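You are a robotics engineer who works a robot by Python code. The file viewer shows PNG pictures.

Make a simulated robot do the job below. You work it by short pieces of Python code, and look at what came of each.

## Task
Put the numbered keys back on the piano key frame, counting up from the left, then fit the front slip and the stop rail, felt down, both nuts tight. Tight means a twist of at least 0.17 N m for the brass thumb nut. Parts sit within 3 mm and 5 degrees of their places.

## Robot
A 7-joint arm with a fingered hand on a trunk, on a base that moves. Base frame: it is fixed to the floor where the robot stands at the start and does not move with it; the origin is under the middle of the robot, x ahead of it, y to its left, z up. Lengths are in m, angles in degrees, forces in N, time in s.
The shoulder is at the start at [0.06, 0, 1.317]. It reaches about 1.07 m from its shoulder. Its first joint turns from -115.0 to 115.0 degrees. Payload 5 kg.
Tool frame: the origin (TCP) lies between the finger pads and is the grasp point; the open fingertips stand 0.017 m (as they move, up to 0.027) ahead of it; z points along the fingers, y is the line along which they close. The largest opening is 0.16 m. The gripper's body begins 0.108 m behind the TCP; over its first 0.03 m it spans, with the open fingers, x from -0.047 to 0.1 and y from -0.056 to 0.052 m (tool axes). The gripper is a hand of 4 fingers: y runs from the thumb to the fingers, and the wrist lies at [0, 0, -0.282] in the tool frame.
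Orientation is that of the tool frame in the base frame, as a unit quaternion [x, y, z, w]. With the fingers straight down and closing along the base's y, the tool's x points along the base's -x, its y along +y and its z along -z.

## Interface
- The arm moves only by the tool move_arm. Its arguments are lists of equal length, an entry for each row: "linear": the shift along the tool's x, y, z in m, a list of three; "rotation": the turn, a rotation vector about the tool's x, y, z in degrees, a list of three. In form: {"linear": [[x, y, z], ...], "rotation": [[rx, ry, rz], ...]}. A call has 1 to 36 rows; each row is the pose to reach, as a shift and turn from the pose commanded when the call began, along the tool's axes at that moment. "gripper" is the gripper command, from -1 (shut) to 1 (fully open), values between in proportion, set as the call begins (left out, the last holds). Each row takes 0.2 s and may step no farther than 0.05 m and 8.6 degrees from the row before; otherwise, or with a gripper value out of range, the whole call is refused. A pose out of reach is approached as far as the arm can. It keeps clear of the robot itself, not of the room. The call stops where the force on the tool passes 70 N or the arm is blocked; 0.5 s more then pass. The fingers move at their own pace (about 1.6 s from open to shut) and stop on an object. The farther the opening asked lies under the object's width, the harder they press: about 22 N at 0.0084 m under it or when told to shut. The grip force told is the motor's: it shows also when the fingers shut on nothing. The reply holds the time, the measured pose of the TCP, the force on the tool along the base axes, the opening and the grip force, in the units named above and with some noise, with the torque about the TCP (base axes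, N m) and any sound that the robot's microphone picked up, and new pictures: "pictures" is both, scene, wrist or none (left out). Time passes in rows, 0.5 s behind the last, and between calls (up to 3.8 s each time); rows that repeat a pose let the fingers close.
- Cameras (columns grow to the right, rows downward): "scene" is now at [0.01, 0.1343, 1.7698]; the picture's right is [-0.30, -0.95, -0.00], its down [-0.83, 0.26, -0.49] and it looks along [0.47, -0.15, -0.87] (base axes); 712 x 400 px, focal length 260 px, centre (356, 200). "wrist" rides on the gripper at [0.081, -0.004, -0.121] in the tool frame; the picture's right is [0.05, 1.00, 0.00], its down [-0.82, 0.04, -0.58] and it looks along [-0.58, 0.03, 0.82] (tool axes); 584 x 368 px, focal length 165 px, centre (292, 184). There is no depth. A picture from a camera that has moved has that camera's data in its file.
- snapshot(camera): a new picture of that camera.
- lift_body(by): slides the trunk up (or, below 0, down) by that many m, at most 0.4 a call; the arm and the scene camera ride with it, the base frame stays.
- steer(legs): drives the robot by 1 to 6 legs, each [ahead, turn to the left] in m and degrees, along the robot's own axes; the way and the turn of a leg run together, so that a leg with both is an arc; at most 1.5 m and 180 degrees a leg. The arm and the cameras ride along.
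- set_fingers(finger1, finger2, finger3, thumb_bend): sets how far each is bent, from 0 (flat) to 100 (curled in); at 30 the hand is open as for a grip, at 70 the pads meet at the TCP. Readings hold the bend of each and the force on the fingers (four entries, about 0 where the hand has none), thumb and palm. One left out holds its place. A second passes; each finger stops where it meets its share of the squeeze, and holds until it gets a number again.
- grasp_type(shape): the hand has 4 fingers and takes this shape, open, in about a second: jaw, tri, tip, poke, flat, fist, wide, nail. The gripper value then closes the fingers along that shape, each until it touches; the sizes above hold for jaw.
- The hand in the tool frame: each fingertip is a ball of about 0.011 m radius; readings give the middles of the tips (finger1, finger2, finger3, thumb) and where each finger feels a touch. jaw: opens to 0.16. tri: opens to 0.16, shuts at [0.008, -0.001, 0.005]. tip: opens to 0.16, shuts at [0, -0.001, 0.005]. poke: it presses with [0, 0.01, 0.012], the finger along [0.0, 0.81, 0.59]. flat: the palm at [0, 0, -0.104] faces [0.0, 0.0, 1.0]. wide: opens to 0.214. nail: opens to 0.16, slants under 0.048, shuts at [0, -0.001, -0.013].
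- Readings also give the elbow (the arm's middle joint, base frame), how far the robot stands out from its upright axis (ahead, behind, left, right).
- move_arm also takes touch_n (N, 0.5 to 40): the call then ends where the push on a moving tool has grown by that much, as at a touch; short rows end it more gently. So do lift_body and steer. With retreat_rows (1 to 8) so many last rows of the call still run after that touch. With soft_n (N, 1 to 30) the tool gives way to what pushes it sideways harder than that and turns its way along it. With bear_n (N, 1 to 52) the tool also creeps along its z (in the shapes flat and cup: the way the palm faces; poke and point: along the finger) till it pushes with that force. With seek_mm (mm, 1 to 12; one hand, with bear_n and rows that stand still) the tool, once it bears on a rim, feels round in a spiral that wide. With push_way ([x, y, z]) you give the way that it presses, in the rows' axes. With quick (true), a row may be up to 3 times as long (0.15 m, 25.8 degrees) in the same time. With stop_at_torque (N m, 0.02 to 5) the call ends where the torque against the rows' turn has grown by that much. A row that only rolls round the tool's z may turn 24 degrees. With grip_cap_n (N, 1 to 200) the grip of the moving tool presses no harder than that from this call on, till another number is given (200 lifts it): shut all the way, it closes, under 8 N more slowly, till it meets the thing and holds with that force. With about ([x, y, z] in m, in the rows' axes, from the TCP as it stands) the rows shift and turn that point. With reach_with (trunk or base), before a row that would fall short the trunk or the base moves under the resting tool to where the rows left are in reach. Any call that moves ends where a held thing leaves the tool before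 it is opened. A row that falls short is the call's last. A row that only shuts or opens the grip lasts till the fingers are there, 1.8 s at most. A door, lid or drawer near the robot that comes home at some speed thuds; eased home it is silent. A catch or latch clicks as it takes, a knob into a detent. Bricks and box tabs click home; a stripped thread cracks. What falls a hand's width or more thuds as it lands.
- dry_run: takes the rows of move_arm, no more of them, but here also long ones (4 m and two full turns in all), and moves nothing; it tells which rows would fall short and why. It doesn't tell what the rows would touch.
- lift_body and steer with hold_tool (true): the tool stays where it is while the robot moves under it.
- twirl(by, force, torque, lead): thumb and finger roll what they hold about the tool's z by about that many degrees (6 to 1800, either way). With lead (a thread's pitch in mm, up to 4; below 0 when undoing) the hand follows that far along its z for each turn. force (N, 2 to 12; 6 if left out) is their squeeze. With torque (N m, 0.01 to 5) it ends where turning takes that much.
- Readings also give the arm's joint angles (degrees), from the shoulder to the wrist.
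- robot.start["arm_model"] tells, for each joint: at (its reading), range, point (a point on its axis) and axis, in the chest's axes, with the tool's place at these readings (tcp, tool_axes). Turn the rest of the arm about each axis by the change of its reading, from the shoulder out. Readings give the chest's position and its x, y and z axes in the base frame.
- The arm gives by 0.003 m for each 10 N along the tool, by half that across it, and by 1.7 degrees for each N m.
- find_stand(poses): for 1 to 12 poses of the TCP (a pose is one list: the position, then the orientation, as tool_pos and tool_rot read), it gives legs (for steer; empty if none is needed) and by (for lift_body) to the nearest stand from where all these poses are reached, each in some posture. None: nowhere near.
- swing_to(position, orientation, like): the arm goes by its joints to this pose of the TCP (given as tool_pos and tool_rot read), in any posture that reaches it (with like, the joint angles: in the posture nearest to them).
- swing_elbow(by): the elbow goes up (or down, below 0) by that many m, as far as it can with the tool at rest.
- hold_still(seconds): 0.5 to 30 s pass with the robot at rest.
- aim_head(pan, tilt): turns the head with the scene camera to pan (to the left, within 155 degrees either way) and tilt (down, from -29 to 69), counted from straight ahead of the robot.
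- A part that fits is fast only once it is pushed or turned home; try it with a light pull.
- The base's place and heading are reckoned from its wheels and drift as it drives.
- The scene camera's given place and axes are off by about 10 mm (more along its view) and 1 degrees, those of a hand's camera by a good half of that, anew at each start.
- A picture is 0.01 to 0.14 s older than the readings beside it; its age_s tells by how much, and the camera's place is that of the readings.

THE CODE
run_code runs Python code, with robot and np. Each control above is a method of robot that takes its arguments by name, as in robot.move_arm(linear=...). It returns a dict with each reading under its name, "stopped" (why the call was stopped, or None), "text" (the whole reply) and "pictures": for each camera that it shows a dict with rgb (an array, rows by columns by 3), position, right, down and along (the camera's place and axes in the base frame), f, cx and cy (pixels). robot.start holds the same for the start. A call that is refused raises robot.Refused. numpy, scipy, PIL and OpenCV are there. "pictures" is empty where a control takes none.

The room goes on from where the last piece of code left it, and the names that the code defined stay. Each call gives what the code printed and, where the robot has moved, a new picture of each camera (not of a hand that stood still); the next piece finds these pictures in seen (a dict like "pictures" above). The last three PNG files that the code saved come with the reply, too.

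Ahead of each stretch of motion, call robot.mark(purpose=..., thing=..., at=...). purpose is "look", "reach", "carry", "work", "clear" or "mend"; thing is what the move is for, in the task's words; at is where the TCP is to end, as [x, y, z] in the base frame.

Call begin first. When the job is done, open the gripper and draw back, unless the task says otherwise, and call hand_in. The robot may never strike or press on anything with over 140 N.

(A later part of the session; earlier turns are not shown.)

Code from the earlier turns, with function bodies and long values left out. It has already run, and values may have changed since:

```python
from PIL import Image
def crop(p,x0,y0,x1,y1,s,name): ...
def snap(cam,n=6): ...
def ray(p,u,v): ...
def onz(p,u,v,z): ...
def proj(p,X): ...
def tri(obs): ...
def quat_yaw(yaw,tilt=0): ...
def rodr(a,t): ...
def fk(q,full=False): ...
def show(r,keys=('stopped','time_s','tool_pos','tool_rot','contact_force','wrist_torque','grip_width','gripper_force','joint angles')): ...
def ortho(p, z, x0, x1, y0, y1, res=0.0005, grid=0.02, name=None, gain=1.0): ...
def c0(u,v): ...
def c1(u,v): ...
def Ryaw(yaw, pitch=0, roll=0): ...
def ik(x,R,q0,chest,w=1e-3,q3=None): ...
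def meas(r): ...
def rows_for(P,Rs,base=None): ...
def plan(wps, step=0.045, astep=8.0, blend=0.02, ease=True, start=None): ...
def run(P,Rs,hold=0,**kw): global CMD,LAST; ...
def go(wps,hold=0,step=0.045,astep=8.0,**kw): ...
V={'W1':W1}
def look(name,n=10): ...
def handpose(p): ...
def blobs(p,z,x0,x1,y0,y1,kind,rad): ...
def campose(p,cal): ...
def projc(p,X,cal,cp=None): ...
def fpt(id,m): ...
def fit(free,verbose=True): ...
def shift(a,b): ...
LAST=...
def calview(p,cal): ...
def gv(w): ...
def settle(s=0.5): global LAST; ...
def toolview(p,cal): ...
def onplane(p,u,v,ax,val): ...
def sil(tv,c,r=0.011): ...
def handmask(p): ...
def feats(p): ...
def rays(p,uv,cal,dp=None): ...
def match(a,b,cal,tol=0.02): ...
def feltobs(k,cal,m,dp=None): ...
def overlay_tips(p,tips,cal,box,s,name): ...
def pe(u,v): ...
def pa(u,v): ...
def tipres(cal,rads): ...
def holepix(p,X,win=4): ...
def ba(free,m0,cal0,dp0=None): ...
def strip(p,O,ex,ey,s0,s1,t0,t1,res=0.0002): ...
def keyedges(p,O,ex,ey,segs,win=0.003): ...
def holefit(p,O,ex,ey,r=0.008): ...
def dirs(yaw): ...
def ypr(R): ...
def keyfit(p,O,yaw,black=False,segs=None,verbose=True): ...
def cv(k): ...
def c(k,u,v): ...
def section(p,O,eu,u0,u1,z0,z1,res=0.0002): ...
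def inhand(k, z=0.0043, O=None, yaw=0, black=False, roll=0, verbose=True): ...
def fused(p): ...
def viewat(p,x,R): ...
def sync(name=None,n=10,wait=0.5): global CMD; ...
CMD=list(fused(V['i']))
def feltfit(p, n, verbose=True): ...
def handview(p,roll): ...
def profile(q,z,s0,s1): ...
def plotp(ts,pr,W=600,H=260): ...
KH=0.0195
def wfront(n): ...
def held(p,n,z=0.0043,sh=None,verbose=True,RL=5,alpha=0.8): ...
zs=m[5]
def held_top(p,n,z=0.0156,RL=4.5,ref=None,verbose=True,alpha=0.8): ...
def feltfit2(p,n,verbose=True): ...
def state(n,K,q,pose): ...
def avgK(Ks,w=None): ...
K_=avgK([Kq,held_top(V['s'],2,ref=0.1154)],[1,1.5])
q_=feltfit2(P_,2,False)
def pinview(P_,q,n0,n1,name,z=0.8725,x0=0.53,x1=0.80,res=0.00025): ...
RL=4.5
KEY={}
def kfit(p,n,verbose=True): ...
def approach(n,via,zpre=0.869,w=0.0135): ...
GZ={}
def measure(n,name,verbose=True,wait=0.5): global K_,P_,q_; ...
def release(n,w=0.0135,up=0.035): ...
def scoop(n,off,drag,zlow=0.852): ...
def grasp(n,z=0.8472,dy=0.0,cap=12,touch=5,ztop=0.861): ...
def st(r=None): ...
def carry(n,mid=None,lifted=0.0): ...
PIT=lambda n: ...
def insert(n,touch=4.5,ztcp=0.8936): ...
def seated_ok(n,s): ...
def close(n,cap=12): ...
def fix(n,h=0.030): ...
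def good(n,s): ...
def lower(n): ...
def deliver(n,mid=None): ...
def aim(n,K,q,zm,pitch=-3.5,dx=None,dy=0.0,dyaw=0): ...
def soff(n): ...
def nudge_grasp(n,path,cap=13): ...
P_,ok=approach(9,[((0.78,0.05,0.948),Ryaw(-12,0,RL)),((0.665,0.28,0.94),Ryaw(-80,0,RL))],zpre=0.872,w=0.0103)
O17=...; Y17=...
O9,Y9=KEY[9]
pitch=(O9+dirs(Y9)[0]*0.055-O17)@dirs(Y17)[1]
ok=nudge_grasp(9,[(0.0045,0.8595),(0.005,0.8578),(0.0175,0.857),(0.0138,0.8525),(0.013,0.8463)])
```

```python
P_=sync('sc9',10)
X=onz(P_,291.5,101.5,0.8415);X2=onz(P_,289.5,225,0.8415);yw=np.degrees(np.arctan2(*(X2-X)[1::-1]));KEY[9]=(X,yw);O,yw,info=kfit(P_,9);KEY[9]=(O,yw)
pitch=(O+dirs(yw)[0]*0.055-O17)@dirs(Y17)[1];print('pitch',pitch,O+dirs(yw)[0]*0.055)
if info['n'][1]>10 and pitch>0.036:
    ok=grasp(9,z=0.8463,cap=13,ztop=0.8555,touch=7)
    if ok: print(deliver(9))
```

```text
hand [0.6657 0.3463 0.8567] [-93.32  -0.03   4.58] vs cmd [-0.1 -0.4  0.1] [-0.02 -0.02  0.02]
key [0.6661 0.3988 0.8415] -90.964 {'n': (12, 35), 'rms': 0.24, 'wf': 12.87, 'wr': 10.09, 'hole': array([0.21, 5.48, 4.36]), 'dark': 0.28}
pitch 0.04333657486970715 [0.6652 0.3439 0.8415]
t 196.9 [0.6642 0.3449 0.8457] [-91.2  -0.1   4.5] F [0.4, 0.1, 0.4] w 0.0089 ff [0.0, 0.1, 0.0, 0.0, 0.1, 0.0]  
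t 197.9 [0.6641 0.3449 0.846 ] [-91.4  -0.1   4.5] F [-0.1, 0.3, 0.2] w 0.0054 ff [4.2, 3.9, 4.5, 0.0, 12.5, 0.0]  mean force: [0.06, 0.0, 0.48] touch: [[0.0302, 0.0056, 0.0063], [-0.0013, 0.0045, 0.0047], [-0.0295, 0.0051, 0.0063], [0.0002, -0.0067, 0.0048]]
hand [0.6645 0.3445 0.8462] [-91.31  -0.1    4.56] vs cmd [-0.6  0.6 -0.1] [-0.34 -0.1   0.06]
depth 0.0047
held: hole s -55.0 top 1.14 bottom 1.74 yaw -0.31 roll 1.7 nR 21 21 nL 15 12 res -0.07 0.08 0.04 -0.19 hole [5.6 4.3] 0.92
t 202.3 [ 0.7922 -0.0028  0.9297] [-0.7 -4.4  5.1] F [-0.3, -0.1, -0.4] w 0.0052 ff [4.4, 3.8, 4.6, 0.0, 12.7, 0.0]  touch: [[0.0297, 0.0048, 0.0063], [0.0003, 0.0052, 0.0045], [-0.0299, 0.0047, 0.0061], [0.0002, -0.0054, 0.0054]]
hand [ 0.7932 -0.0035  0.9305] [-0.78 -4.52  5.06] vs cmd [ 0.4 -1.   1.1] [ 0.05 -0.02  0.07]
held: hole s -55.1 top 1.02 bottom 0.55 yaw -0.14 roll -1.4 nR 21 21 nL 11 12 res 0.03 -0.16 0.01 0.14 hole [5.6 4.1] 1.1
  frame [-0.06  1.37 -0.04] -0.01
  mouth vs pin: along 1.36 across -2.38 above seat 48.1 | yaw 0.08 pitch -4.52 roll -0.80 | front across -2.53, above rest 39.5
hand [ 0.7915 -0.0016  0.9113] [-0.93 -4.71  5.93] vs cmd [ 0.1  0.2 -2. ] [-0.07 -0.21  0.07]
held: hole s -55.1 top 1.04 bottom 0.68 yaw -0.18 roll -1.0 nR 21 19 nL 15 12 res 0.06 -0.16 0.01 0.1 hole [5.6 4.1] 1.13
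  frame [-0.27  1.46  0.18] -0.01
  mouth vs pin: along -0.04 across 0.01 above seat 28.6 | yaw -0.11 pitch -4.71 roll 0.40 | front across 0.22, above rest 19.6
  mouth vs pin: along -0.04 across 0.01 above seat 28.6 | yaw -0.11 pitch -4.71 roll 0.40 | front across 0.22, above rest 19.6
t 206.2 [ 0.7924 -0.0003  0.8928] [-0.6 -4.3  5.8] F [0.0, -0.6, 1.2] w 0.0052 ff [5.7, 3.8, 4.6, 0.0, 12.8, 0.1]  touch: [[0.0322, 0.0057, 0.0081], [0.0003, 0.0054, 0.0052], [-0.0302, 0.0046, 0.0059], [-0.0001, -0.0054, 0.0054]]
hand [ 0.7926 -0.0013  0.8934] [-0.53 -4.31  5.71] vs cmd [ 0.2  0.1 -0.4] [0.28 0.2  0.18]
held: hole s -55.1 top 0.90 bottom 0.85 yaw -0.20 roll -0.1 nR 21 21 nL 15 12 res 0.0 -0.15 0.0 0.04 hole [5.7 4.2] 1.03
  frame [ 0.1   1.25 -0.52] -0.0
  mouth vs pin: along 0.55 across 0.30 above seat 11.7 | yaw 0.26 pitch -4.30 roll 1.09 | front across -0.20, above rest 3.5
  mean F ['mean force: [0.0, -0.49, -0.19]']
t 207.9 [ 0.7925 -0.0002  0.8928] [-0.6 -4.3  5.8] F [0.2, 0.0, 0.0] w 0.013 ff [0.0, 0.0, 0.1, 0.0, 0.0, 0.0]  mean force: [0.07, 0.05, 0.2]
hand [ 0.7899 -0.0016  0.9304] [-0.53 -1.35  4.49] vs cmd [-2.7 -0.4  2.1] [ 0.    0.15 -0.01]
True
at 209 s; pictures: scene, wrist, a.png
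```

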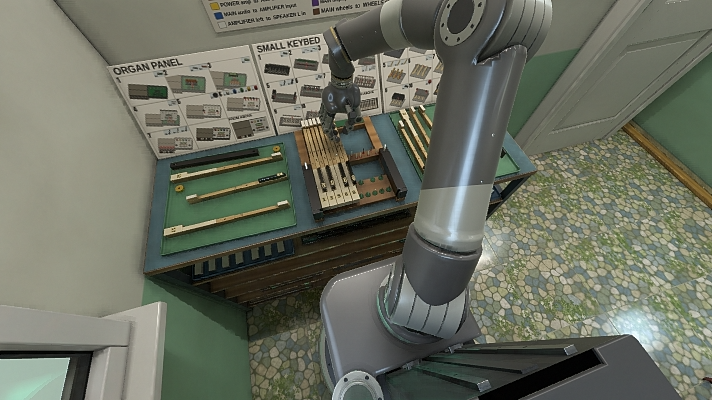

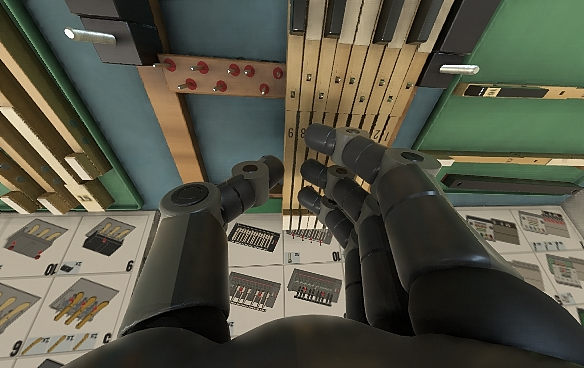

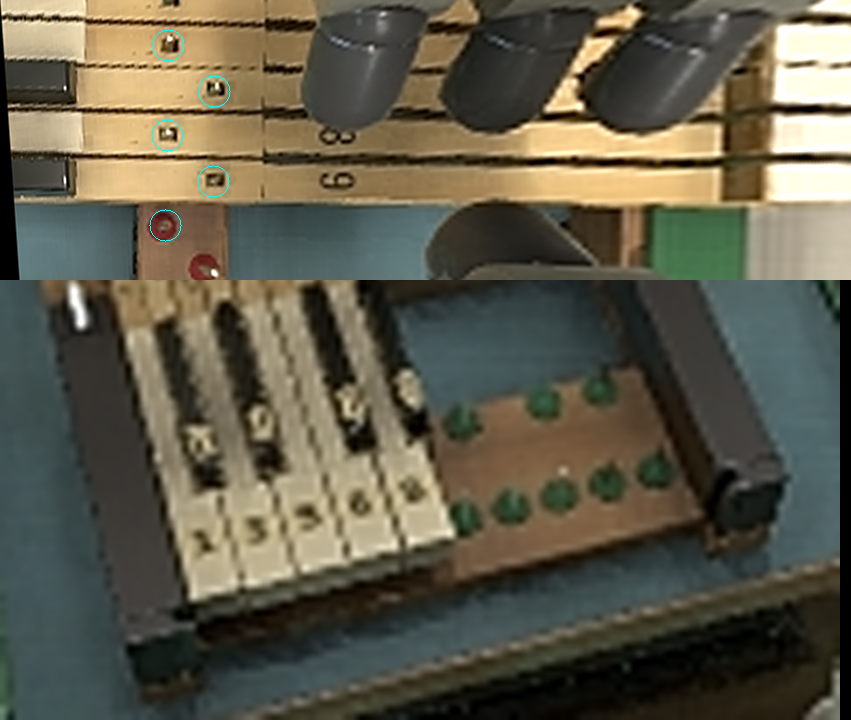

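```python
KEY[10]=(np.array([0.711,-0.319,0.843]),-1.5)
def nudge_grasp(n,path,cap=13):
    O,yw=KEY[n];ex,ey=dirs(yw);G=(O+ex*soff(n))*[1,1,0];R=Ryaw(yw,0,RL);Z=lambda z:np.array([0,0,z]);shift=path[-1][0]
    go([(G+ey*path[0][0]+Z(0.863),R,0.005)]+[(G+ey*a+Z(z),R) for a,z in path],step=0.0035,touch_n=12);st()
    p=sync('sc%d'%n,8,wait=0);KEY[n]=(CMD[0]*[1,1,0]-ex*soff(n)+Z(O[2]),yw);O2,y2,info=kfit(p,n);KEY[n]=(O2,y2)
    d=(O2+dirs(y2)[0]*soff(n)-CMD[0])@ey;print('key vs hand',round(d*1000,1),round(y2-ypr(CMD[1])[0],2))
    if CMD[0][2]>0.8476 or abs(d)>0.002 or info['n'][1]<8: return False
    x,R=CMD;go([(x+ey*d*0.5,Ryaw(ypr(R)[0]+0.8*(y2-ypr(R)[0]),0,RL))],hold=1,gripper=-1,grip_cap_n=cap)
    if LAST['finger forces'][4]<8: settle()
    st();p=sync('grip%d'%n,6,wait=0);GZ[n]=CMD[0][2]-KEY[n][0][2];print('depth',round(GZ[n],4))
    ff=LAST['finger forces'];return min(ff[:3])>1.5 and ff[4]>7 and CMD[0][2]<0.8478
P_,ok=approach(10,[((0.789,-0.03,0.948),Ryaw(-1,0,RL)),((0.781,-0.26,0.94),Ryaw(-1.5,0,RL))],w=0.0103,zpre=0.871)
if ok: ok=nudge_grasp(10,[(-0.0005,0.854),(-0.0045,0.851),(-0.004,0.8463)])
if ok: print(deliver(10))
```

```text
hand [ 0.7824 -0.3199  0.8699] [-1.45 -0.27  4.49] vs cmd [ 2.4  0.9 -1.1] [ 0.05 -0.27 -0.01]
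key [ 0.7099 -0.3184  0.843 ] -1.673 {'n': (15, 23), 'rms': 0.35, 'wf': 12.17, 'wr': 10.84, 'hole': array([-0.02,  5.35,  4.12]), 'dark': 0.15}
moved [-1.1  0.6  0. ] -0.17
t 213.4 [ 0.7778 -0.3241  0.8459] [-1.9  0.2  4.6] F [-0.4, -1.1, 1.0] w 0.0091 ff [0.0, 0.5, 0.0, 0.0, 0.1, 0.0]  touch: [-, [0.0002, 0.0346, 0.0028], -, -]
hand [ 0.7785 -0.3241  0.8454] [-1.99  0.22  4.64] vs cmd [-0.3  0.3 -0.9] [-0.32  0.22  0.14]
key [ 0.7104 -0.3204  0.843 ] -2.841 {'n': (15, 20), 'rms': 0.32, 'wf': 12.19, 'wr': 10.43, 'hole': array([-0.04,  5.42,  4.23]), 'dark': 0.25}
key vs hand 0.3 -0.85
t 214.3 [ 0.778  -0.324   0.8454] [-2.4 -0.   4.1] F [-0.5, 1.0, -0.4] w 0.0049 ff [3.6, 4.1, 3.4, 0.1, 11.3, 0.0]  touch: [[0.0303, 0.0048, 0.0064], [0.0004, 0.0052, 0.0061], [-0.0302, 0.0051, 0.0062], [-0.0001, -0.0052, 0.0049]]
hand [ 0.7785 -0.3241  0.8452] [-2.41 -0.03  4.22] vs cmd [ 0.  -0.1 -0.2] [ 0.26 -0.03 -0.28]
depth 0.0022
held: hole s -68.0 top -0.38 bottom -0.20 yaw 0.38 roll 0.5 nR 20 21 nL 15 12 res -0.14 -0.07 0.0 -0.06 hole [5.5 4.2] -0.5
t 217.6 [ 0.7935 -0.015   0.9271] [-1.4 -4.1  5. ] F [0.3, -0.3, -0.1] w 0.0048 ff [4.6, 4.6, 4.5, 0.0, 13.7, 0.1]  touch: [[0.0296, 0.0058, 0.0062], [-0.0004, 0.0048, 0.0055], [-0.0301, 0.0047, 0.0045], [-0.0005, -0.0064, 0.0052]]
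hand [ 0.7937 -0.0148  0.9274] [-1.43 -4.13  4.99] vs cmd [ 2.  -0.4  0.3] [-0.25 -0.24 -0.02]
held: hole s -68.0 top 0.01 bottom -0.09 yaw 0.20 roll -0.3 nR 20 21 nL 0 12 res 0.06 -0.08 None 0.03 hole [5.4 4.2] 0.03
  frame [0.78 1.01 0.13] -0.02
  mouth vs pin: along 2.00 across 0.18 above seat 46.9 | yaw -0.23 pitch -4.14 roll 0.19 | front across 0.76, above rest 36.2
hand [ 0.79   -0.0148  0.912 ] [-1.04 -3.77  4.8 ] vs cmd [-0.9  0.1  0.7] [0.16 0.13 0.  ]
held: hole s -68.1 top -0.01 bottom 0.01 yaw 0.17 roll 0.1 nR 20 20 nL 15 12 res 0.01 -0.07 0.06 -0.04 hole [5.4 4.2] 0.02
  frame [0.67 1.42 0.2 ] -0.01
  mouth vs pin: along -1.81 across -0.73 above seat 31.8 | yaw 0.13 pitch -3.77 roll 0.35 | front across -1.06, above rest 22.1
  mouth vs pin: along -1.81 across -0.73 above seat 31.8 | yaw 0.13 pitch -3.77 roll 0.35 | front across -1.06, above rest 22.1
t 221.7 [ 0.7916 -0.0134  0.8943] [-1.1 -3.7  4.8] F [-0.5, -0.1, -0.7] w 0.0048 ff [4.5, 4.6, 4.5, 0.0, 13.7, 0.0]  touch: [[0.0295, 0.0047, 0.0061], [-0.0006, 0.0044, 0.0064], [-0.0307, 0.0051, 0.0059], [0.0005, -0.0058, 0.0054]]
hand [ 0.7924 -0.0138  0.8942] [-1.03 -3.75  4.86] vs cmd [0.3 0.4 0.5] [0.13 0.15 0.41]
held: hole s -68.0 top 0.03 bottom 0.29 yaw 0.09 roll 0.8 nR 20 21 nL 15 12 res -0.03 -0.02 0.08 -0.04 hole [5.5 4.2] 0.18
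  frame [ 0.95  1.89 -0.15] -0.01
  mouth vs pin: along 0.37 across 0.17 above seat 14.4 | yaw 0.05 pitch -3.75 roll 1.11 | front across 0.04, above rest 4.8
  mean F ['mean force: [-0.27, 0.06, -0.66]']
t 223.1 [ 0.7918 -0.0133  0.8942] [-1.1 -3.7  4.8] F [-0.3, -0.7, 0.2] w 0.0112 ff [0.0, 0.0, 0.0, 0.1, 0.0, 0.0]  mean force: [-0.04, -0.23, 0.08]
hand [ 0.7927 -0.0148  0.9297] [-1.06 -1.75  4.35] vs cmd [ 0.3 -1.   0.4] [-0.03 -0.25 -0.15]
True
at 224 s; pictures: scene, wrist, a.png
```

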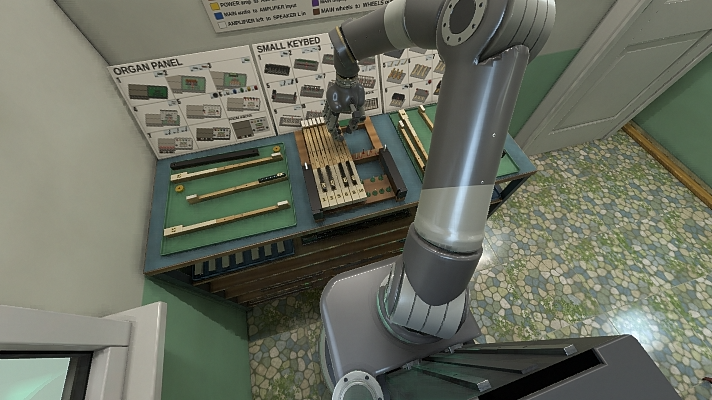

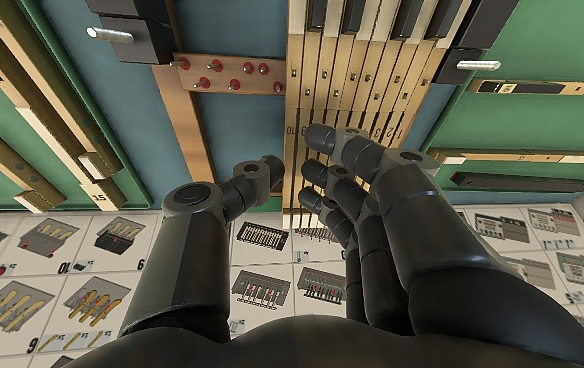

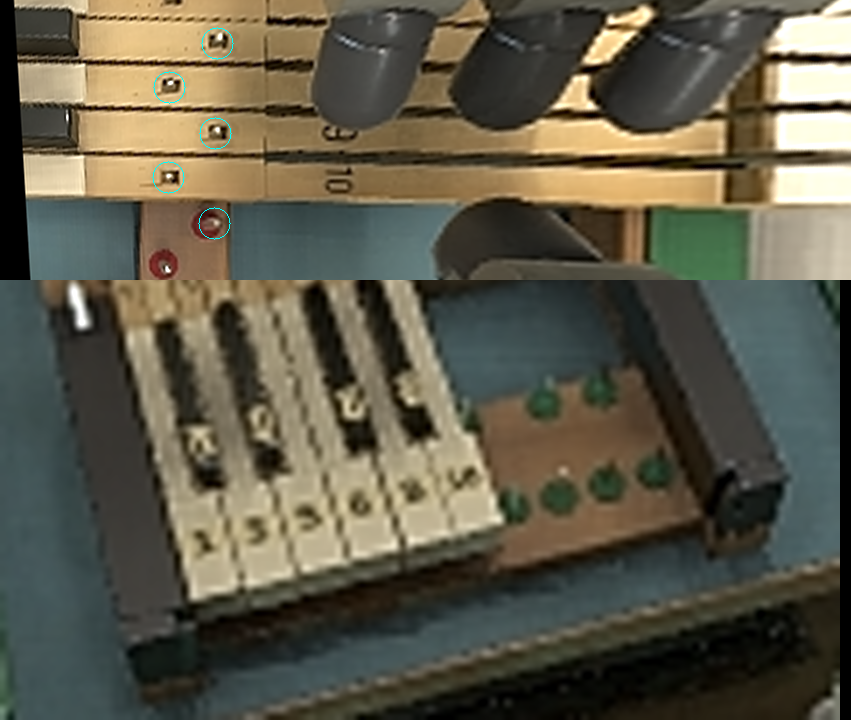

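```python
P_,ok=approach(11,[((0.79,-0.045,0.948),Ryaw(-1,0,RL)),((0.774,-0.40,0.94),Ryaw(-1,0,RL))],w=0.017,zpre=0.871)
if ok: ok=grasp(11,z=0.8463,cap=13,touch=6)
if ok: print(deliver(11))
```

```text
hand [ 0.7729 -0.467   0.8693] [-1.04  0.06  4.36] vs cmd [ 0.4 -2.2 -1.7] [-0.04  0.06 -0.14]
key [ 0.718  -0.4622  0.843 ] -0.933 {'n': (12, 20), 'rms': 0.25, 'wf': 12.1, 'wr': 10.45, 'hole': array([0.02, 5.59, 4.25]), 'dark': 0.36}
moved [0.5 1.6 0. ] 0.07
t 228.7 [ 0.7709 -0.4613  0.8489] [-1.   0.   4.4] F [-0.4, 0.1, 1.1] w 0.0178 ff [0.1, 0.0, 0.0, 0.1, 0.0, 0.1]  
t 230.0 [ 0.7689 -0.4609  0.8494] [-1.   0.   4.4] F [0.1, 0.5, 0.5] w 0.0066 ff [4.2, 3.2, 4.4, 0.1, 11.6, 0.0]  mean force: [-0.21, 0.06, 0.53] touch: [[0.0316, 0.006, 0.0063], [-0.0008, 0.0053, 0.0049], [-0.03, 0.0033, 0.0047], [0.0006, -0.0058, 0.0051]]
hand [ 0.7701 -0.4606  0.8496] [-0.98  0.03  4.32] vs cmd [-2.9  2.6  3.3] [-0.04  0.03 -0.18]
depth 0.0066
at 230 s; pictures: scene, wrist
```

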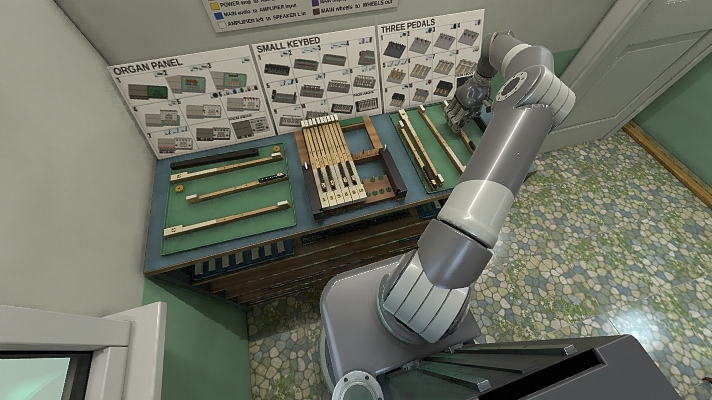

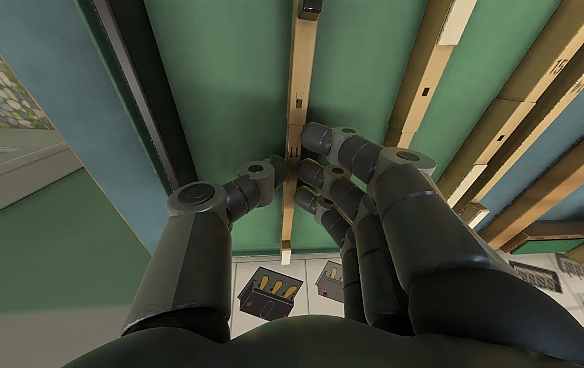

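```python
def pose_now():
    rd=LAST;xm,Rm=meas(rd);xf,Rf=fk(np.array(rd['joint angles']));A=np.array(rd['chest axes']);return (xm+xf@A+rd['chest position'])/2
def grasp(n,z=0.8463,dy=0.0,cap=13,touch=7,ztop=0.861):
    O,yaw=KEY[n];ex,ey=dirs(yaw);G=O+ex*soff(n)+ey*dy;R=Ryaw(yaw,0,RL);G[2]=z
    go([((G[0],G[1],ztop),R,0.005),(G,R)],step=0.005,touch_n=touch);st()
    sync('low%d'%n,1,wait=0)
    if CMD[0][2]>z+0.001 or abs((CMD[0]-G)@ey)>0.0018:
        d=G-CMD[0];go([(CMD[0]+d*0.8,R)],step=0.003,touch_n=touch);st()
    return close(n,cap)
robot.mark(purpose='mend',thing='key 11',at=[0.772,-0.462,0.8463])
x,R=CMD
go([(x,R),(x+[0.001,-0.001,-0.0033],R)],step=0.0017,gripper=gv(0.014),hold=1);st()
P_=sync('sc11',8,wait=0);KEY[11]=(np.array([0.718,-0.460,0.843]),-1);O,yw,info=kfit(P_,11);KEY[11]=(O,yw);print(O+dirs(yw)[0]*0.055)
ok=CMD[0][2]<0.8475 and close(11,13)
if ok: print(deliver(11))
```

```text
t 231.3 [ 0.7707 -0.4623  0.845 ] [-1.   0.   4.4] F [-0.2, -0.8, 0.2] w 0.0138 ff [0.0, 0.1, 0.0, 0.0, 0.1, 0.1]  
hand [ 0.7714 -0.4621  0.8452] [-1.05  0.05  4.33] vs cmd [ 0.3 -0.5 -1.1] [-0.08  0.03  0.01]
key [ 0.719  -0.4598  0.843 ] -2.177 {'n': (12, 24), 'rms': 0.2, 'wf': 12.16, 'wr': 10.37, 'hole': array([-0.04,  6.23,  4.37]), 'dark': 0.41}
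[ 0.7739 -0.4619  0.843 ]
t 232.4 [ 0.7707 -0.4624  0.845 ] [-1.   0.   4.4] F [-0.6, -0.4, -0.3] w 0.0054 ff [4.4, 3.7, 4.4, 0.1, 12.6, 0.0]  mean force: [0.13, -0.08, 0.37] touch: [[0.0298, 0.0051, 0.0064], [0.0005, 0.0054, 0.0049], [-0.0299, 0.0043, 0.0064], [0.0003, -0.0063, 0.0057]]
hand [ 0.7714 -0.4622  0.8451] [-1.06  0.06  4.33] vs cmd [-0.  -0.1 -0. ] [-0.  0. -0.]
depth 0.0021
held: hole s -52.7 top 1.15 bottom 1.42 yaw -0.77 roll 0.8 nR 20 21 nL 15 12 res -0.11 0.02 0.01 -0.07 hole [6.  4.3] 1.04
t 236.2 [ 0.7871 -0.0289  0.9284] [-0.4 -4.5  5.1] F [0.3, 0.3, -0.7] w 0.0055 ff [4.6, 4.2, 4.7, 0.1, 13.4, 0.1]  touch: [[0.0303, 0.0054, 0.0063], [0.0, 0.0047, 0.0052], [-0.0301, 0.0039, 0.0053], [0.0005, -0.0058, 0.0051]]
hand [ 0.7887 -0.0291  0.9285] [-0.46 -4.57  5.14] vs cmd [-1.5 -0.2  1.9] [ 0.14 -0.07  0.17]
held: hole s -52.5 top 0.91 bottom 0.61 yaw -0.65 roll -0.9 nR 20 21 nL 10 12 res 0.19 -0.17 -0.01 0.06 hole [5.7 4.2] 1.1
  frame [ 0.4   1.65 -0.02] -0.0
  mouth vs pin: along -0.64 across -1.59 above seat 48.9 | yaw -0.12 pitch -4.56 roll -0.19 | front across -1.36, above rest 40.1
hand [ 0.7896 -0.0282  0.9113] [-0.45 -4.58  5.14] vs cmd [ 0.7 -0.4  0.8] [-0.1  -0.07 -0.2 ]
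held: hole s -52.5 top 0.94 bottom 0.71 yaw -0.66 roll -0.7 nR 20 20 nL 15 12 res 0.12 -0.05 0.04 0.06 hole [5.7 4.1] 1.12
  frame [0.32 1.59 0.14] -0.0
  mouth vs pin: along 0.32 across -0.51 above seat 31.5 | yaw -0.12 pitch -4.57 roll 0.03 | front across -0.29, above rest 22.7
  mouth vs pin: along 0.32 across -0.51 above seat 31.5 | yaw -0.12 pitch -4.57 roll 0.03 | front across -0.29, above rest 22.7
t 240.2 [ 0.7892 -0.0258  0.8951] [-0.5 -4.5  5.2] F [-0.2, -0.1, 1.5] w 0.006 ff [6.3, 3.9, 5.0, 0.1, 13.9, 0.0] STOP stopped in row 6: the force on the tool changed by as much a touch: [[0.0319, 0.0057, 0.009], [0.0005, 0.0046, 0.0047], [-0.0296, 0.0038, 0.0062], [-0.0005, -0.0058, 0.0054]]
hand [ 0.7898 -0.0264  0.8949] [-0.46 -4.48  5.16] vs cmd [ 0.6 -0.6 -0.2] [ 0.09 -0.03 -0.02]
held: hole s -52.3 top 0.39 bottom 0.47 yaw -0.40 roll 0.2 nR 20 21 nL 15 12 res -0.05 -0.06 0.03 0.03 hole [5.8 4.3] 0.5
  frame [-0.15  1.84  0.51] -0.01
  mouth vs pin: along 1.05 across 0.83 above seat 14.9 | yaw 0.14 pitch -4.48 roll 0.93 | front across 0.57, above rest 6.3
  mean F ['mean force: [0.38, -0.46, 0.87]']
t 242.0 [ 0.7892 -0.0258  0.8949] [-0.4 -4.6  5.1] F [0.3, 0.1, 1.0] w 0.0131 ff [0.1, 0.0, 0.0, 0.1, 0.0, 0.1]  mean force: [0.08, -0.28, 0.68]
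hand [ 0.7901 -0.0275  0.9293] [-0.45 -1.49  4.7 ] vs cmd [ 0.3 -1.1 -0.7] [0.01 0.01 0.2 ]
True
at 243 s; pictures: scene, wrist, a.png
```

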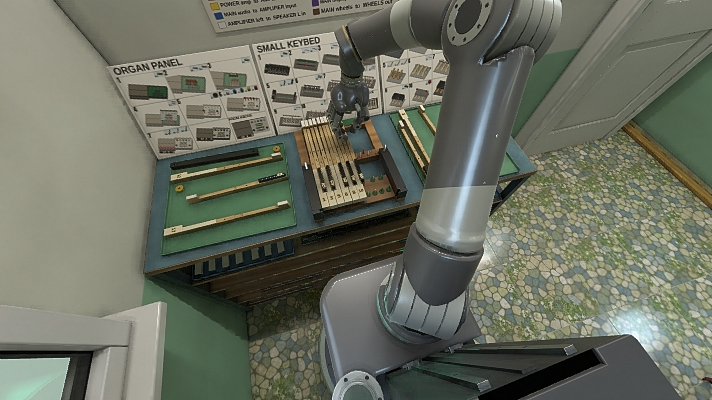

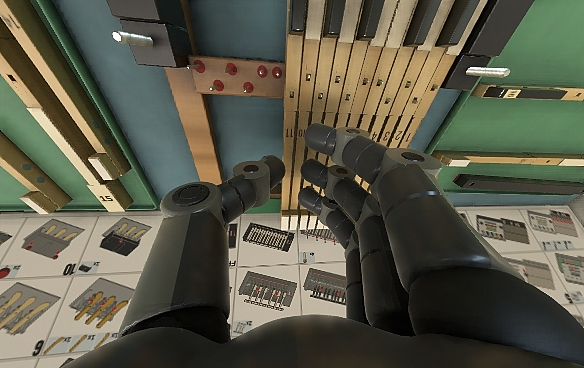

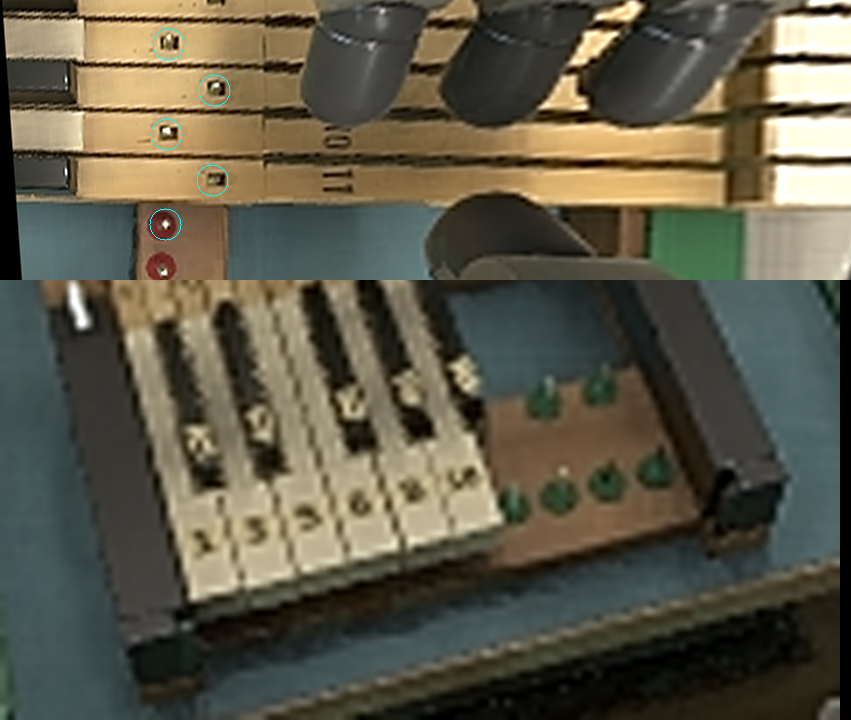

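```python
def vw(k): return viewat(V[k],*V[k].get('pose',None) or fused(V[k]))
ims=[]
for k in ['pre4','pre8','out6']:
    ims.append(ortho(vw(k),0.8415,0.81,0.92,0.19,0.60,0.0004,0.02,gain=1.6))
Image.fromarray(np.vstack(ims)).save('a.png')
for k in ['pre4','pre8','out6']: print(k,vw(k)['position'])
```

```text
pre4 [0.7797 0.4079 0.9928]
pre8 [0.6694 0.418  0.9925]
out6 [0.7166 0.0266 1.0447]
at 243 s; pictures: a.png
```

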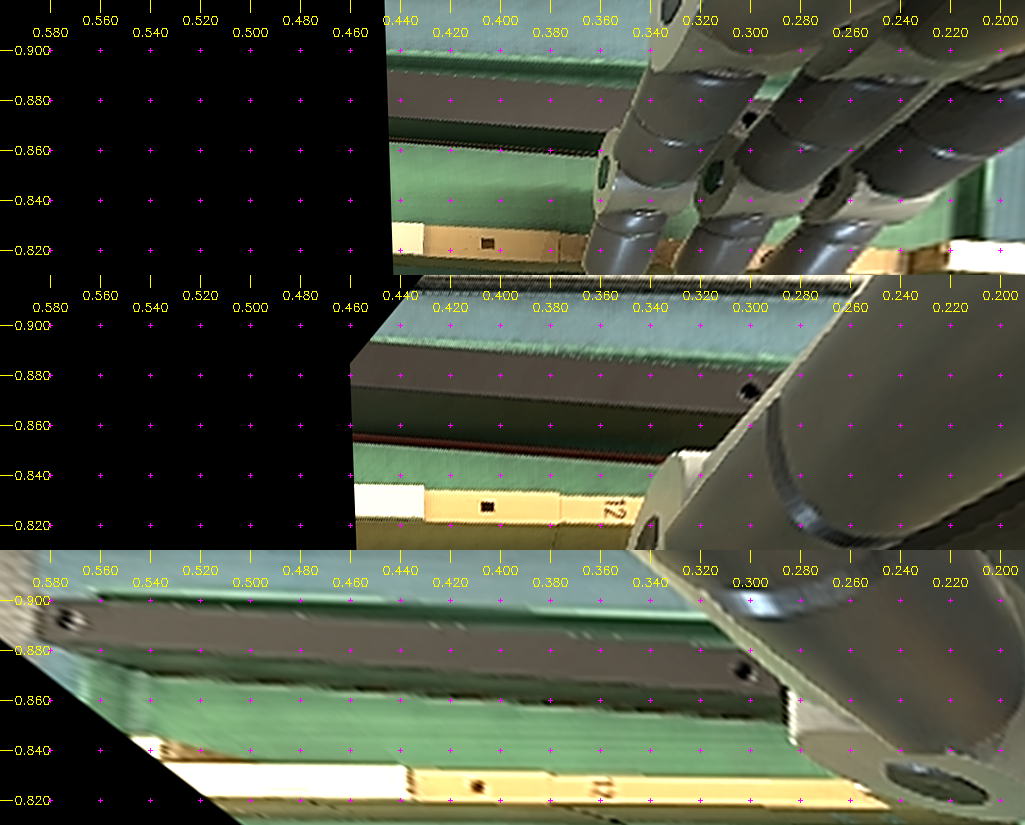

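```python
KEY[12]=(np.array([0.8262,0.405,0.8415]),-92.5)
P_,ok=approach(12,[((0.793,0.01,0.948),Ryaw(-9,0,RL)),((0.82,0.27,0.94),Ryaw(-80,0,RL))],w=0.0165,zpre=0.871)
if ok: ok=grasp(12)
if ok: print(deliver(12))
```

```text
hand [0.8216 0.3343 0.8665] [-92.44  -0.02   4.19] vs cmd [-1.6 -1.7 -4.5] [ 0.06 -0.02 -0.31]
key [0.8244 0.4047 0.8415] -91.141 {'n': (16, 41), 'rms': 0.13, 'wf': 12.39, 'wr': 9.94, 'hole': array([-0.03,  5.37,  4.04]), 'dark': 0.24}
moved [-1.8 -0.3  0. ] 1.36
t 248.3 [0.8223 0.338  0.8497] [-91.1  -0.2   4.8] F [0.5, 0.5, -0.1] w 0.0174 ff [0.1, 0.0, 0.0, 0.0, 0.0, 0.0]  
hand [0.8229 0.3379 0.8492] [-91.11  -0.22   4.75] vs cmd [-0.1  2.2  2.9] [ 0.03 -0.22  0.25]
t 249.0 [0.824  0.3372 0.848 ] [-91.1  -0.2   4.8] F [-0.1, 0.2, -1.2] w 0.0174 ff [0.1, 0.0, 0.0, 0.1, 0.1, 0.0]  
t 250.5 [0.824  0.3373 0.8479] [-91.1  -0.2   4.8] F [-0.4, 0.1, 0.5] w 0.0059 ff [4.0, 4.2, 3.3, 0.1, 11.5, 0.0]  mean force: [0.1, 0.08, 0.06] touch: [[0.0298, 0.0048, 0.0057], [-0.0001, 0.0049, 0.0059], [-0.0293, 0.0054, 0.0054], [-0.0003, -0.0061, 0.0052]]
hand [0.824  0.3374 0.847 ] [-91.14  -0.15   4.8 ] vs cmd [1.  1.3 0.2] [-0.   -0.15  0.3 ]
depth 0.0055
held: hole s -68.0 top -0.21 bottom 0.17 yaw 0.49 roll 1.1 nR 20 21 nL 15 12 res -0.08 0.09 0.03 -0.16 hole [5.5 4.4] -0.33
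t 255.1 [ 0.7921 -0.0425  0.9286] [-1.2 -3.7  5.3] F [-1.0, -0.6, -0.6] w 0.0059 ff [3.9, 4.4, 3.5, 0.0, 11.7, 0.0]  touch: [[0.0305, 0.0043, 0.0065], [0.0003, 0.0053, 0.006], [-0.0299, 0.005, 0.0049], [-0.0003, -0.006, 0.0054]]
hand [ 0.7918 -0.0427  0.9286] [-1.24 -3.75  5.35] vs cmd [ 0.9 -0.9 -1.8] [-0.01  0.15  0.33]
held: hole s -68.3 top -0.75 bottom -1.19 yaw 0.81 roll -1.3 nR 20 21 nL 12 12 res -0.08 -0.05 -0.01 -0.08 hole [5.5 4.3] -0.75
  frame [-0.02  1.45 -0.07] -0.0
  mouth vs pin: along 1.24 across -2.29 above seat 45.4 | yaw 0.56 pitch -3.76 roll -0.51 | front across -3.73, above rest 35.7
hand [ 0.7889 -0.0417  0.915 ] [-1.77 -3.98  5.81] vs cmd [-0.7 -0.2  0.6] [ 0.02 -0.1  -0.05]
held: hole s -68.2 top -0.75 bottom -1.05 yaw 0.78 roll -0.9 nR 20 19 nL 15 12 res -0.07 -0.05 0.03 -0.07 hole [5.5 4.2] -0.73
  frame [-0.29  1.52  0.04] -0.01
  mouth vs pin: along -1.32 across -0.45 above seat 31.3 | yaw 0.00 pitch -4.00 roll 0.37 | front across -0.46, above rest 21.1
  mouth vs pin: along -1.32 across -0.45 above seat 31.3 | yaw 0.00 pitch -4.00 roll 0.37 | front across -0.46, above rest 21.1
t 259.0 [ 0.7913 -0.0386  0.8945] [-1.7 -3.5  5.4] F [0.1, -0.1, 0.1] w 0.0059 ff [4.3, 3.6, 4.1, 0.0, 12.1, 0.0]  touch: [[0.03, 0.0036, 0.0055], [-0.0003, 0.0044, 0.0065], [-0.0299, 0.0047, 0.0057], [-0.0006, -0.0059, 0.0052]]
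hand [ 0.7915 -0.0399  0.8945] [-1.74 -3.41  5.46] vs cmd [0.9 1.2 1. ] [0.04 0.47 0.03]
held: hole s -68.3 top -0.88 bottom -0.96 yaw 0.74 roll -0.2 nR 20 21 nL 15 12 res -0.01 -0.06 0.08 -0.05 hole [5.6 4.4] -0.71
  frame [0.23 1.95 0.24] -0.02
  mouth vs pin: along 0.42 across 0.86 above seat 11.3 | yaw 0.01 pitch -3.42 roll 0.68 | front across 0.83, above rest 2.5
  mean F ['mean force: [0.2, 0.2, -0.55]']
t 260.5 [ 0.7914 -0.0386  0.8946] [-1.8 -3.4  5.6] F [0.4, 1.0, -0.2] w 0.0113 ff [0.0, 0.0, 0.1, 0.0, 0.0, 0.0]  mean force: [-0.23, -0.13, -0.38]
hand [ 0.7901 -0.0418  0.9291] [-1.75 -1.77  4.49] vs cmd [-1.4 -1.9 -0.4] [-0.01 -0.27 -0.01]
True
at 262 s; pictures: scene, wrist, a.png
```

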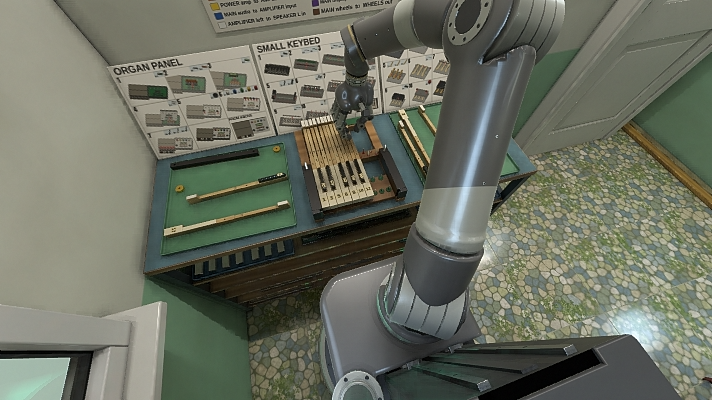

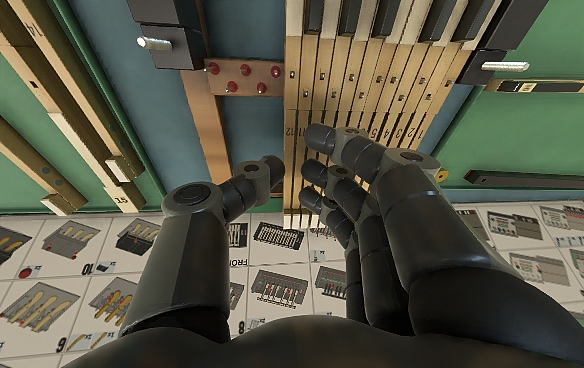

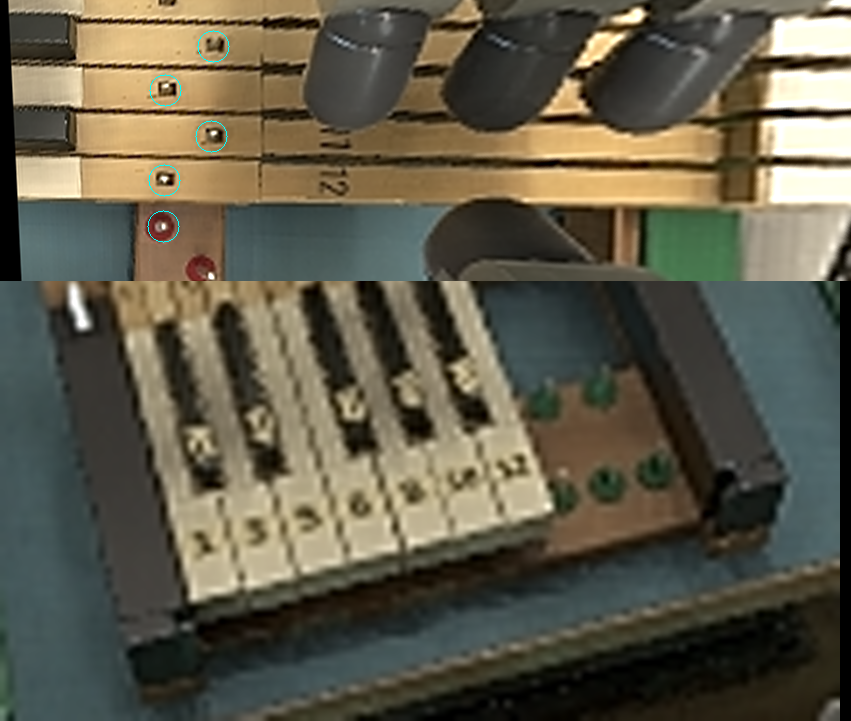

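```python
_sync=sync
def sync(name=None,n=10,wait=0.5):
    global ERR
    c=CMD[0].copy();p=_sync(name,n,wait);ERR=CMD[0]-c;return p
def ease():   # half of the error after a fast move goes away by itself in the next slow one
    CMD[0]=CMD[0]-0.5*ERR
_approach=approach
def approach(n,via,zpre=0.871,w=0.0155):
    p,ok=_approach(n,via,zpre,w);ease();return p,ok
def lower(n):
    ease()
    go([aim(n,K_,q_,zs+0.039,PIT(n),dx=-0.0002,dy=-0.0006),aim(n,K_,q_,zs+0.031,PIT(n),dx=-0.0003,dy=-0.0003)],step=0.005);return measure(n,'near%d'%n)
def insert(n,touch=4.5,ztcp=0.8942):
    pitch=PIT(n);x,R=CMD;h0=(x+R.apply(K_[0]))[2]-zs-q_[2]
    zend=ztcp-GZ[n]-KH-soff(n)*np.sin(np.radians(-pitch))-zs
    go([aim(n,K_,q_,zs+min(h0,0.029),pitch,dy=-0.0002),aim(n,K_,q_,zs+0.0275,pitch,dy=-0.0002),aim(n,K_,q_,zs+zend,pitch,dy=-0.0003)],step=0.003,astep=0.4,touch_n=touch);st()
    s=measure(n,'in%d'%n);print('  mean F',[l for l in LAST['text'].split('\n') if l.startswith('mean')]);return s
P_,ok=approach(13,[((0.79,-0.07,0.95),Ryaw(-1,0,RL)),((0.778,-0.30,0.94),Ryaw(2,0,RL))])
if ok: ok=grasp(13)
if ok: print(deliver(13))
```

```text
hand [ 0.777  -0.3665  0.8721] [2.46 0.03 4.54] vs cmd [0.5 0.5 1.1] [-0.04  0.03  0.04]
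key [ 0.7076 -0.3691  0.843 ] 2.246 {'n': (16, 25), 'rms': 0.27, 'wf': 12.96, 'wr': 10.6, 'hole': array([0.08, 5.31, 4.33]), 'dark': 0.22}
moved [0.1 0.9 0. ] -0.25
t 266.0 [ 0.7768 -0.364   0.8455] [2.5 0.  4.6] F [-0.4, -0.2, -0.4] w 0.014 ff [0.1, 0.1, 0.0, 0.0, 0.0, 0.1]  
hand [ 0.7775 -0.3646  0.8455] [2.47 0.1  4.51] vs cmd [ 0.9  1.7 -0.8] [0.23 0.1  0.01]
t 267.1 [ 0.7765 -0.3641  0.8456] [2.5 0.  4.6] F [0.1, 0.2, 0.7] w 0.0057 ff [3.9, 4.7, 4.4, 0.0, 12.9, 0.0]  mean force: [-0.12, 0.14, 0.14] touch: [[0.0301, 0.005, 0.0044], [-0.0005, 0.0043, 0.0061], [-0.0309, 0.0054, 0.0058], [-0.0006, -0.0057, 0.0045]]
hand [ 0.777  -0.3649  0.8454] [2.47 0.08 4.51] vs cmd [-0.5 -0.2 -0.1] [ 0.   -0.01 -0.  ]
depth 0.0024
held: hole s -69.4 top 0.13 bottom 0.13 yaw 0.11 roll -0.0 nR 21 21 nL 15 12 res -0.08 -0.04 0.01 -0.08 hole [5.5 4.3] 0.07
t 270.3 [ 0.7932 -0.056   0.9264] [-1.2 -4.2  4.9] F [-0.5, 0.3, -0.8] w 0.0056 ff [4.0, 4.5, 4.0, 0.0, 13.0, 0.0]  touch: [[0.0301, 0.0051, 0.0048], [-0.0007, 0.0045, 0.0061], [-0.0306, 0.0048, 0.0066], [0.0005, -0.0062, 0.0051]]
hand [ 0.7931 -0.0568  0.9263] [-1.2  -4.15  4.9 ] vs cmd [ 0.8 -1.5 -1.2] [-0.16 -0.25 -0.1 ]
held: hole s -69.3 top -0.09 bottom -0.33 yaw 0.15 roll -0.7 nR 21 21 nL 13 12 res -0.02 -0.09 0.08 -0.07 hole [5.4 4.2] -0.02
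  frame [ 0.37  1.04 -0.15] 0.0
  mouth vs pin: along 1.28 across -1.64 above seat 45.6 | yaw -0.06 pitch -4.15 roll -0.32 | front across -1.48, above rest 35.0
hand [ 0.793  -0.0554  0.912 ] [-1.19 -3.75  5.07] vs cmd [1.3 0.2 0.6] [-0.05  0.14 -0.15]
held: hole s -69.3 top -0.10 bottom -0.33 yaw 0.20 roll -0.7 nR 21 20 nL 14 12 res -0.02 0.02 0.06 -0.02 hole [5.4 4.1] -0.03
  frame [ 0.71  1.18 -0.15] 0.0
  mouth vs pin: along 0.68 across -0.25 above seat 31.8 | yaw -0.01 pitch -3.76 roll -0.11 | front across -0.23, above rest 22.2
t 274.1 [ 0.7915 -0.055   0.8939] [-1.2 -3.8  5.7] F [-0.6, -0.2, -0.3] w 0.0056 ff [5.5, 4.7, 3.9, 0.0, 12.7, 0.2]  touch: [[0.0308, 0.0056, 0.0081], [0.0, 0.0048, 0.0065], [-0.0302, 0.005, 0.0057], [0.0004, -0.0065, 0.0049]]
hand [ 0.7922 -0.0554  0.8934] [-1.29 -3.77  5.59] vs cmd [-0.5  0.  -0.6] [-0.11  0.13  0.41]
held: hole s -69.3 top 0.04 bottom 0.12 yaw 0.07 roll 0.3 nR 21 21 nL 15 12 res -0.0 -0.09 0.02 0.01 hole [5.4 4.2] 0.16
  frame [-0.42  1.74  0.02] 0.0
  mouth vs pin: along 1.03 across -0.06 above seat 13.1 | yaw -0.23 pitch -3.77 roll 1.33 | front across 0.54, above rest 3.4
  mean F ['mean force: [-0.53, -0.05, -0.49]']
t 275.6 [ 0.7916 -0.0551  0.894 ] [-1.2 -3.8  5.4] F [-0.6, -0.7, 0.5] w 0.0114 ff [0.1, 0.0, 0.0, 0.0, 0.0, 0.0]  mean force: [-0.06, 0.02, 0.13]
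hand [ 0.7941 -0.0554  0.9281] [-1.22 -1.64  4.19] vs cmd [ 2.  -0.  -0.3] [ 0.06 -0.14 -0.31]
True
at 277 s; pictures: scene, wrist, a.png
```

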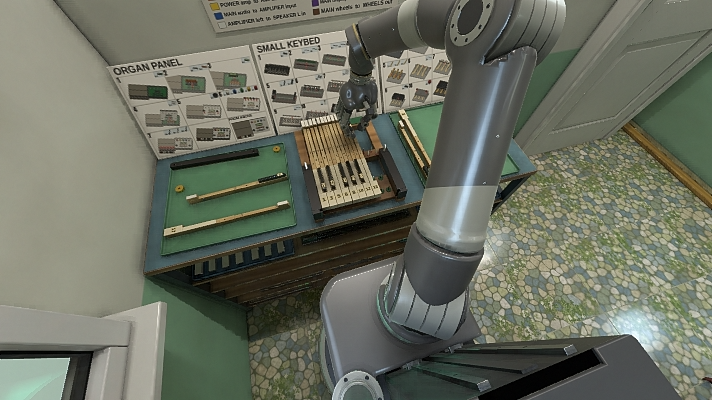

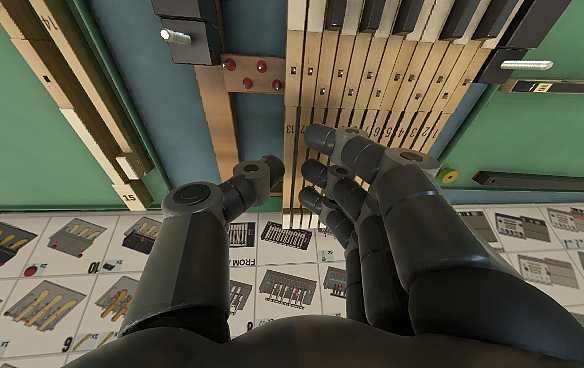

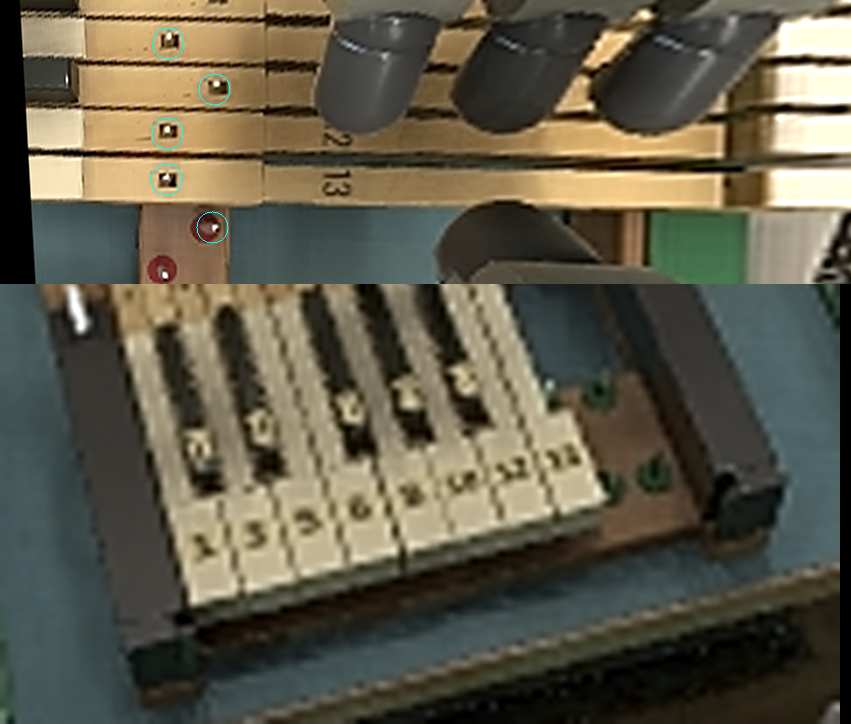

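```python
KEY[14]=(np.array([0.6645,-0.2505,0.843]),-0.3)
P_,ok=approach(14,[((0.785,-0.08,0.95),Ryaw(-1,0,RL)),((0.735,-0.215,0.94),Ryaw(-0.3,0,RL))],w=0.0103,zpre=0.872)
ortho(P_,0.843,0.62,0.90,-0.33,-0.19,0.0004,0.02,'a.png',gain=1.3)
ims=[np.rot90(ortho(p,0.835,0.62,0.80,-0.255,-0.215,0.00025,0.01,gain=1.5),-1) for p in (P_,vw('out13'))]
Image.fromarray(np.vstack(ims)).save('b.png')
```

```text
hand [ 0.7163 -0.2513  0.8732] [-0.15  0.06  4.39] vs cmd [-3.2 -0.5  1.2] [ 0.15  0.06 -0.11]
key [ 0.6655 -0.2498  0.843 ] -0.185 {'n': (12, 25), 'rms': 0.33, 'wf': 12.89, 'wr': 10.51, 'hole': array([0.23, 5.88, 4.24]), 'dark': 0.37}
moved [1.  0.7 0. ] 0.11
at 279 s; pictures: scene, wrist, a.png, b.png
```

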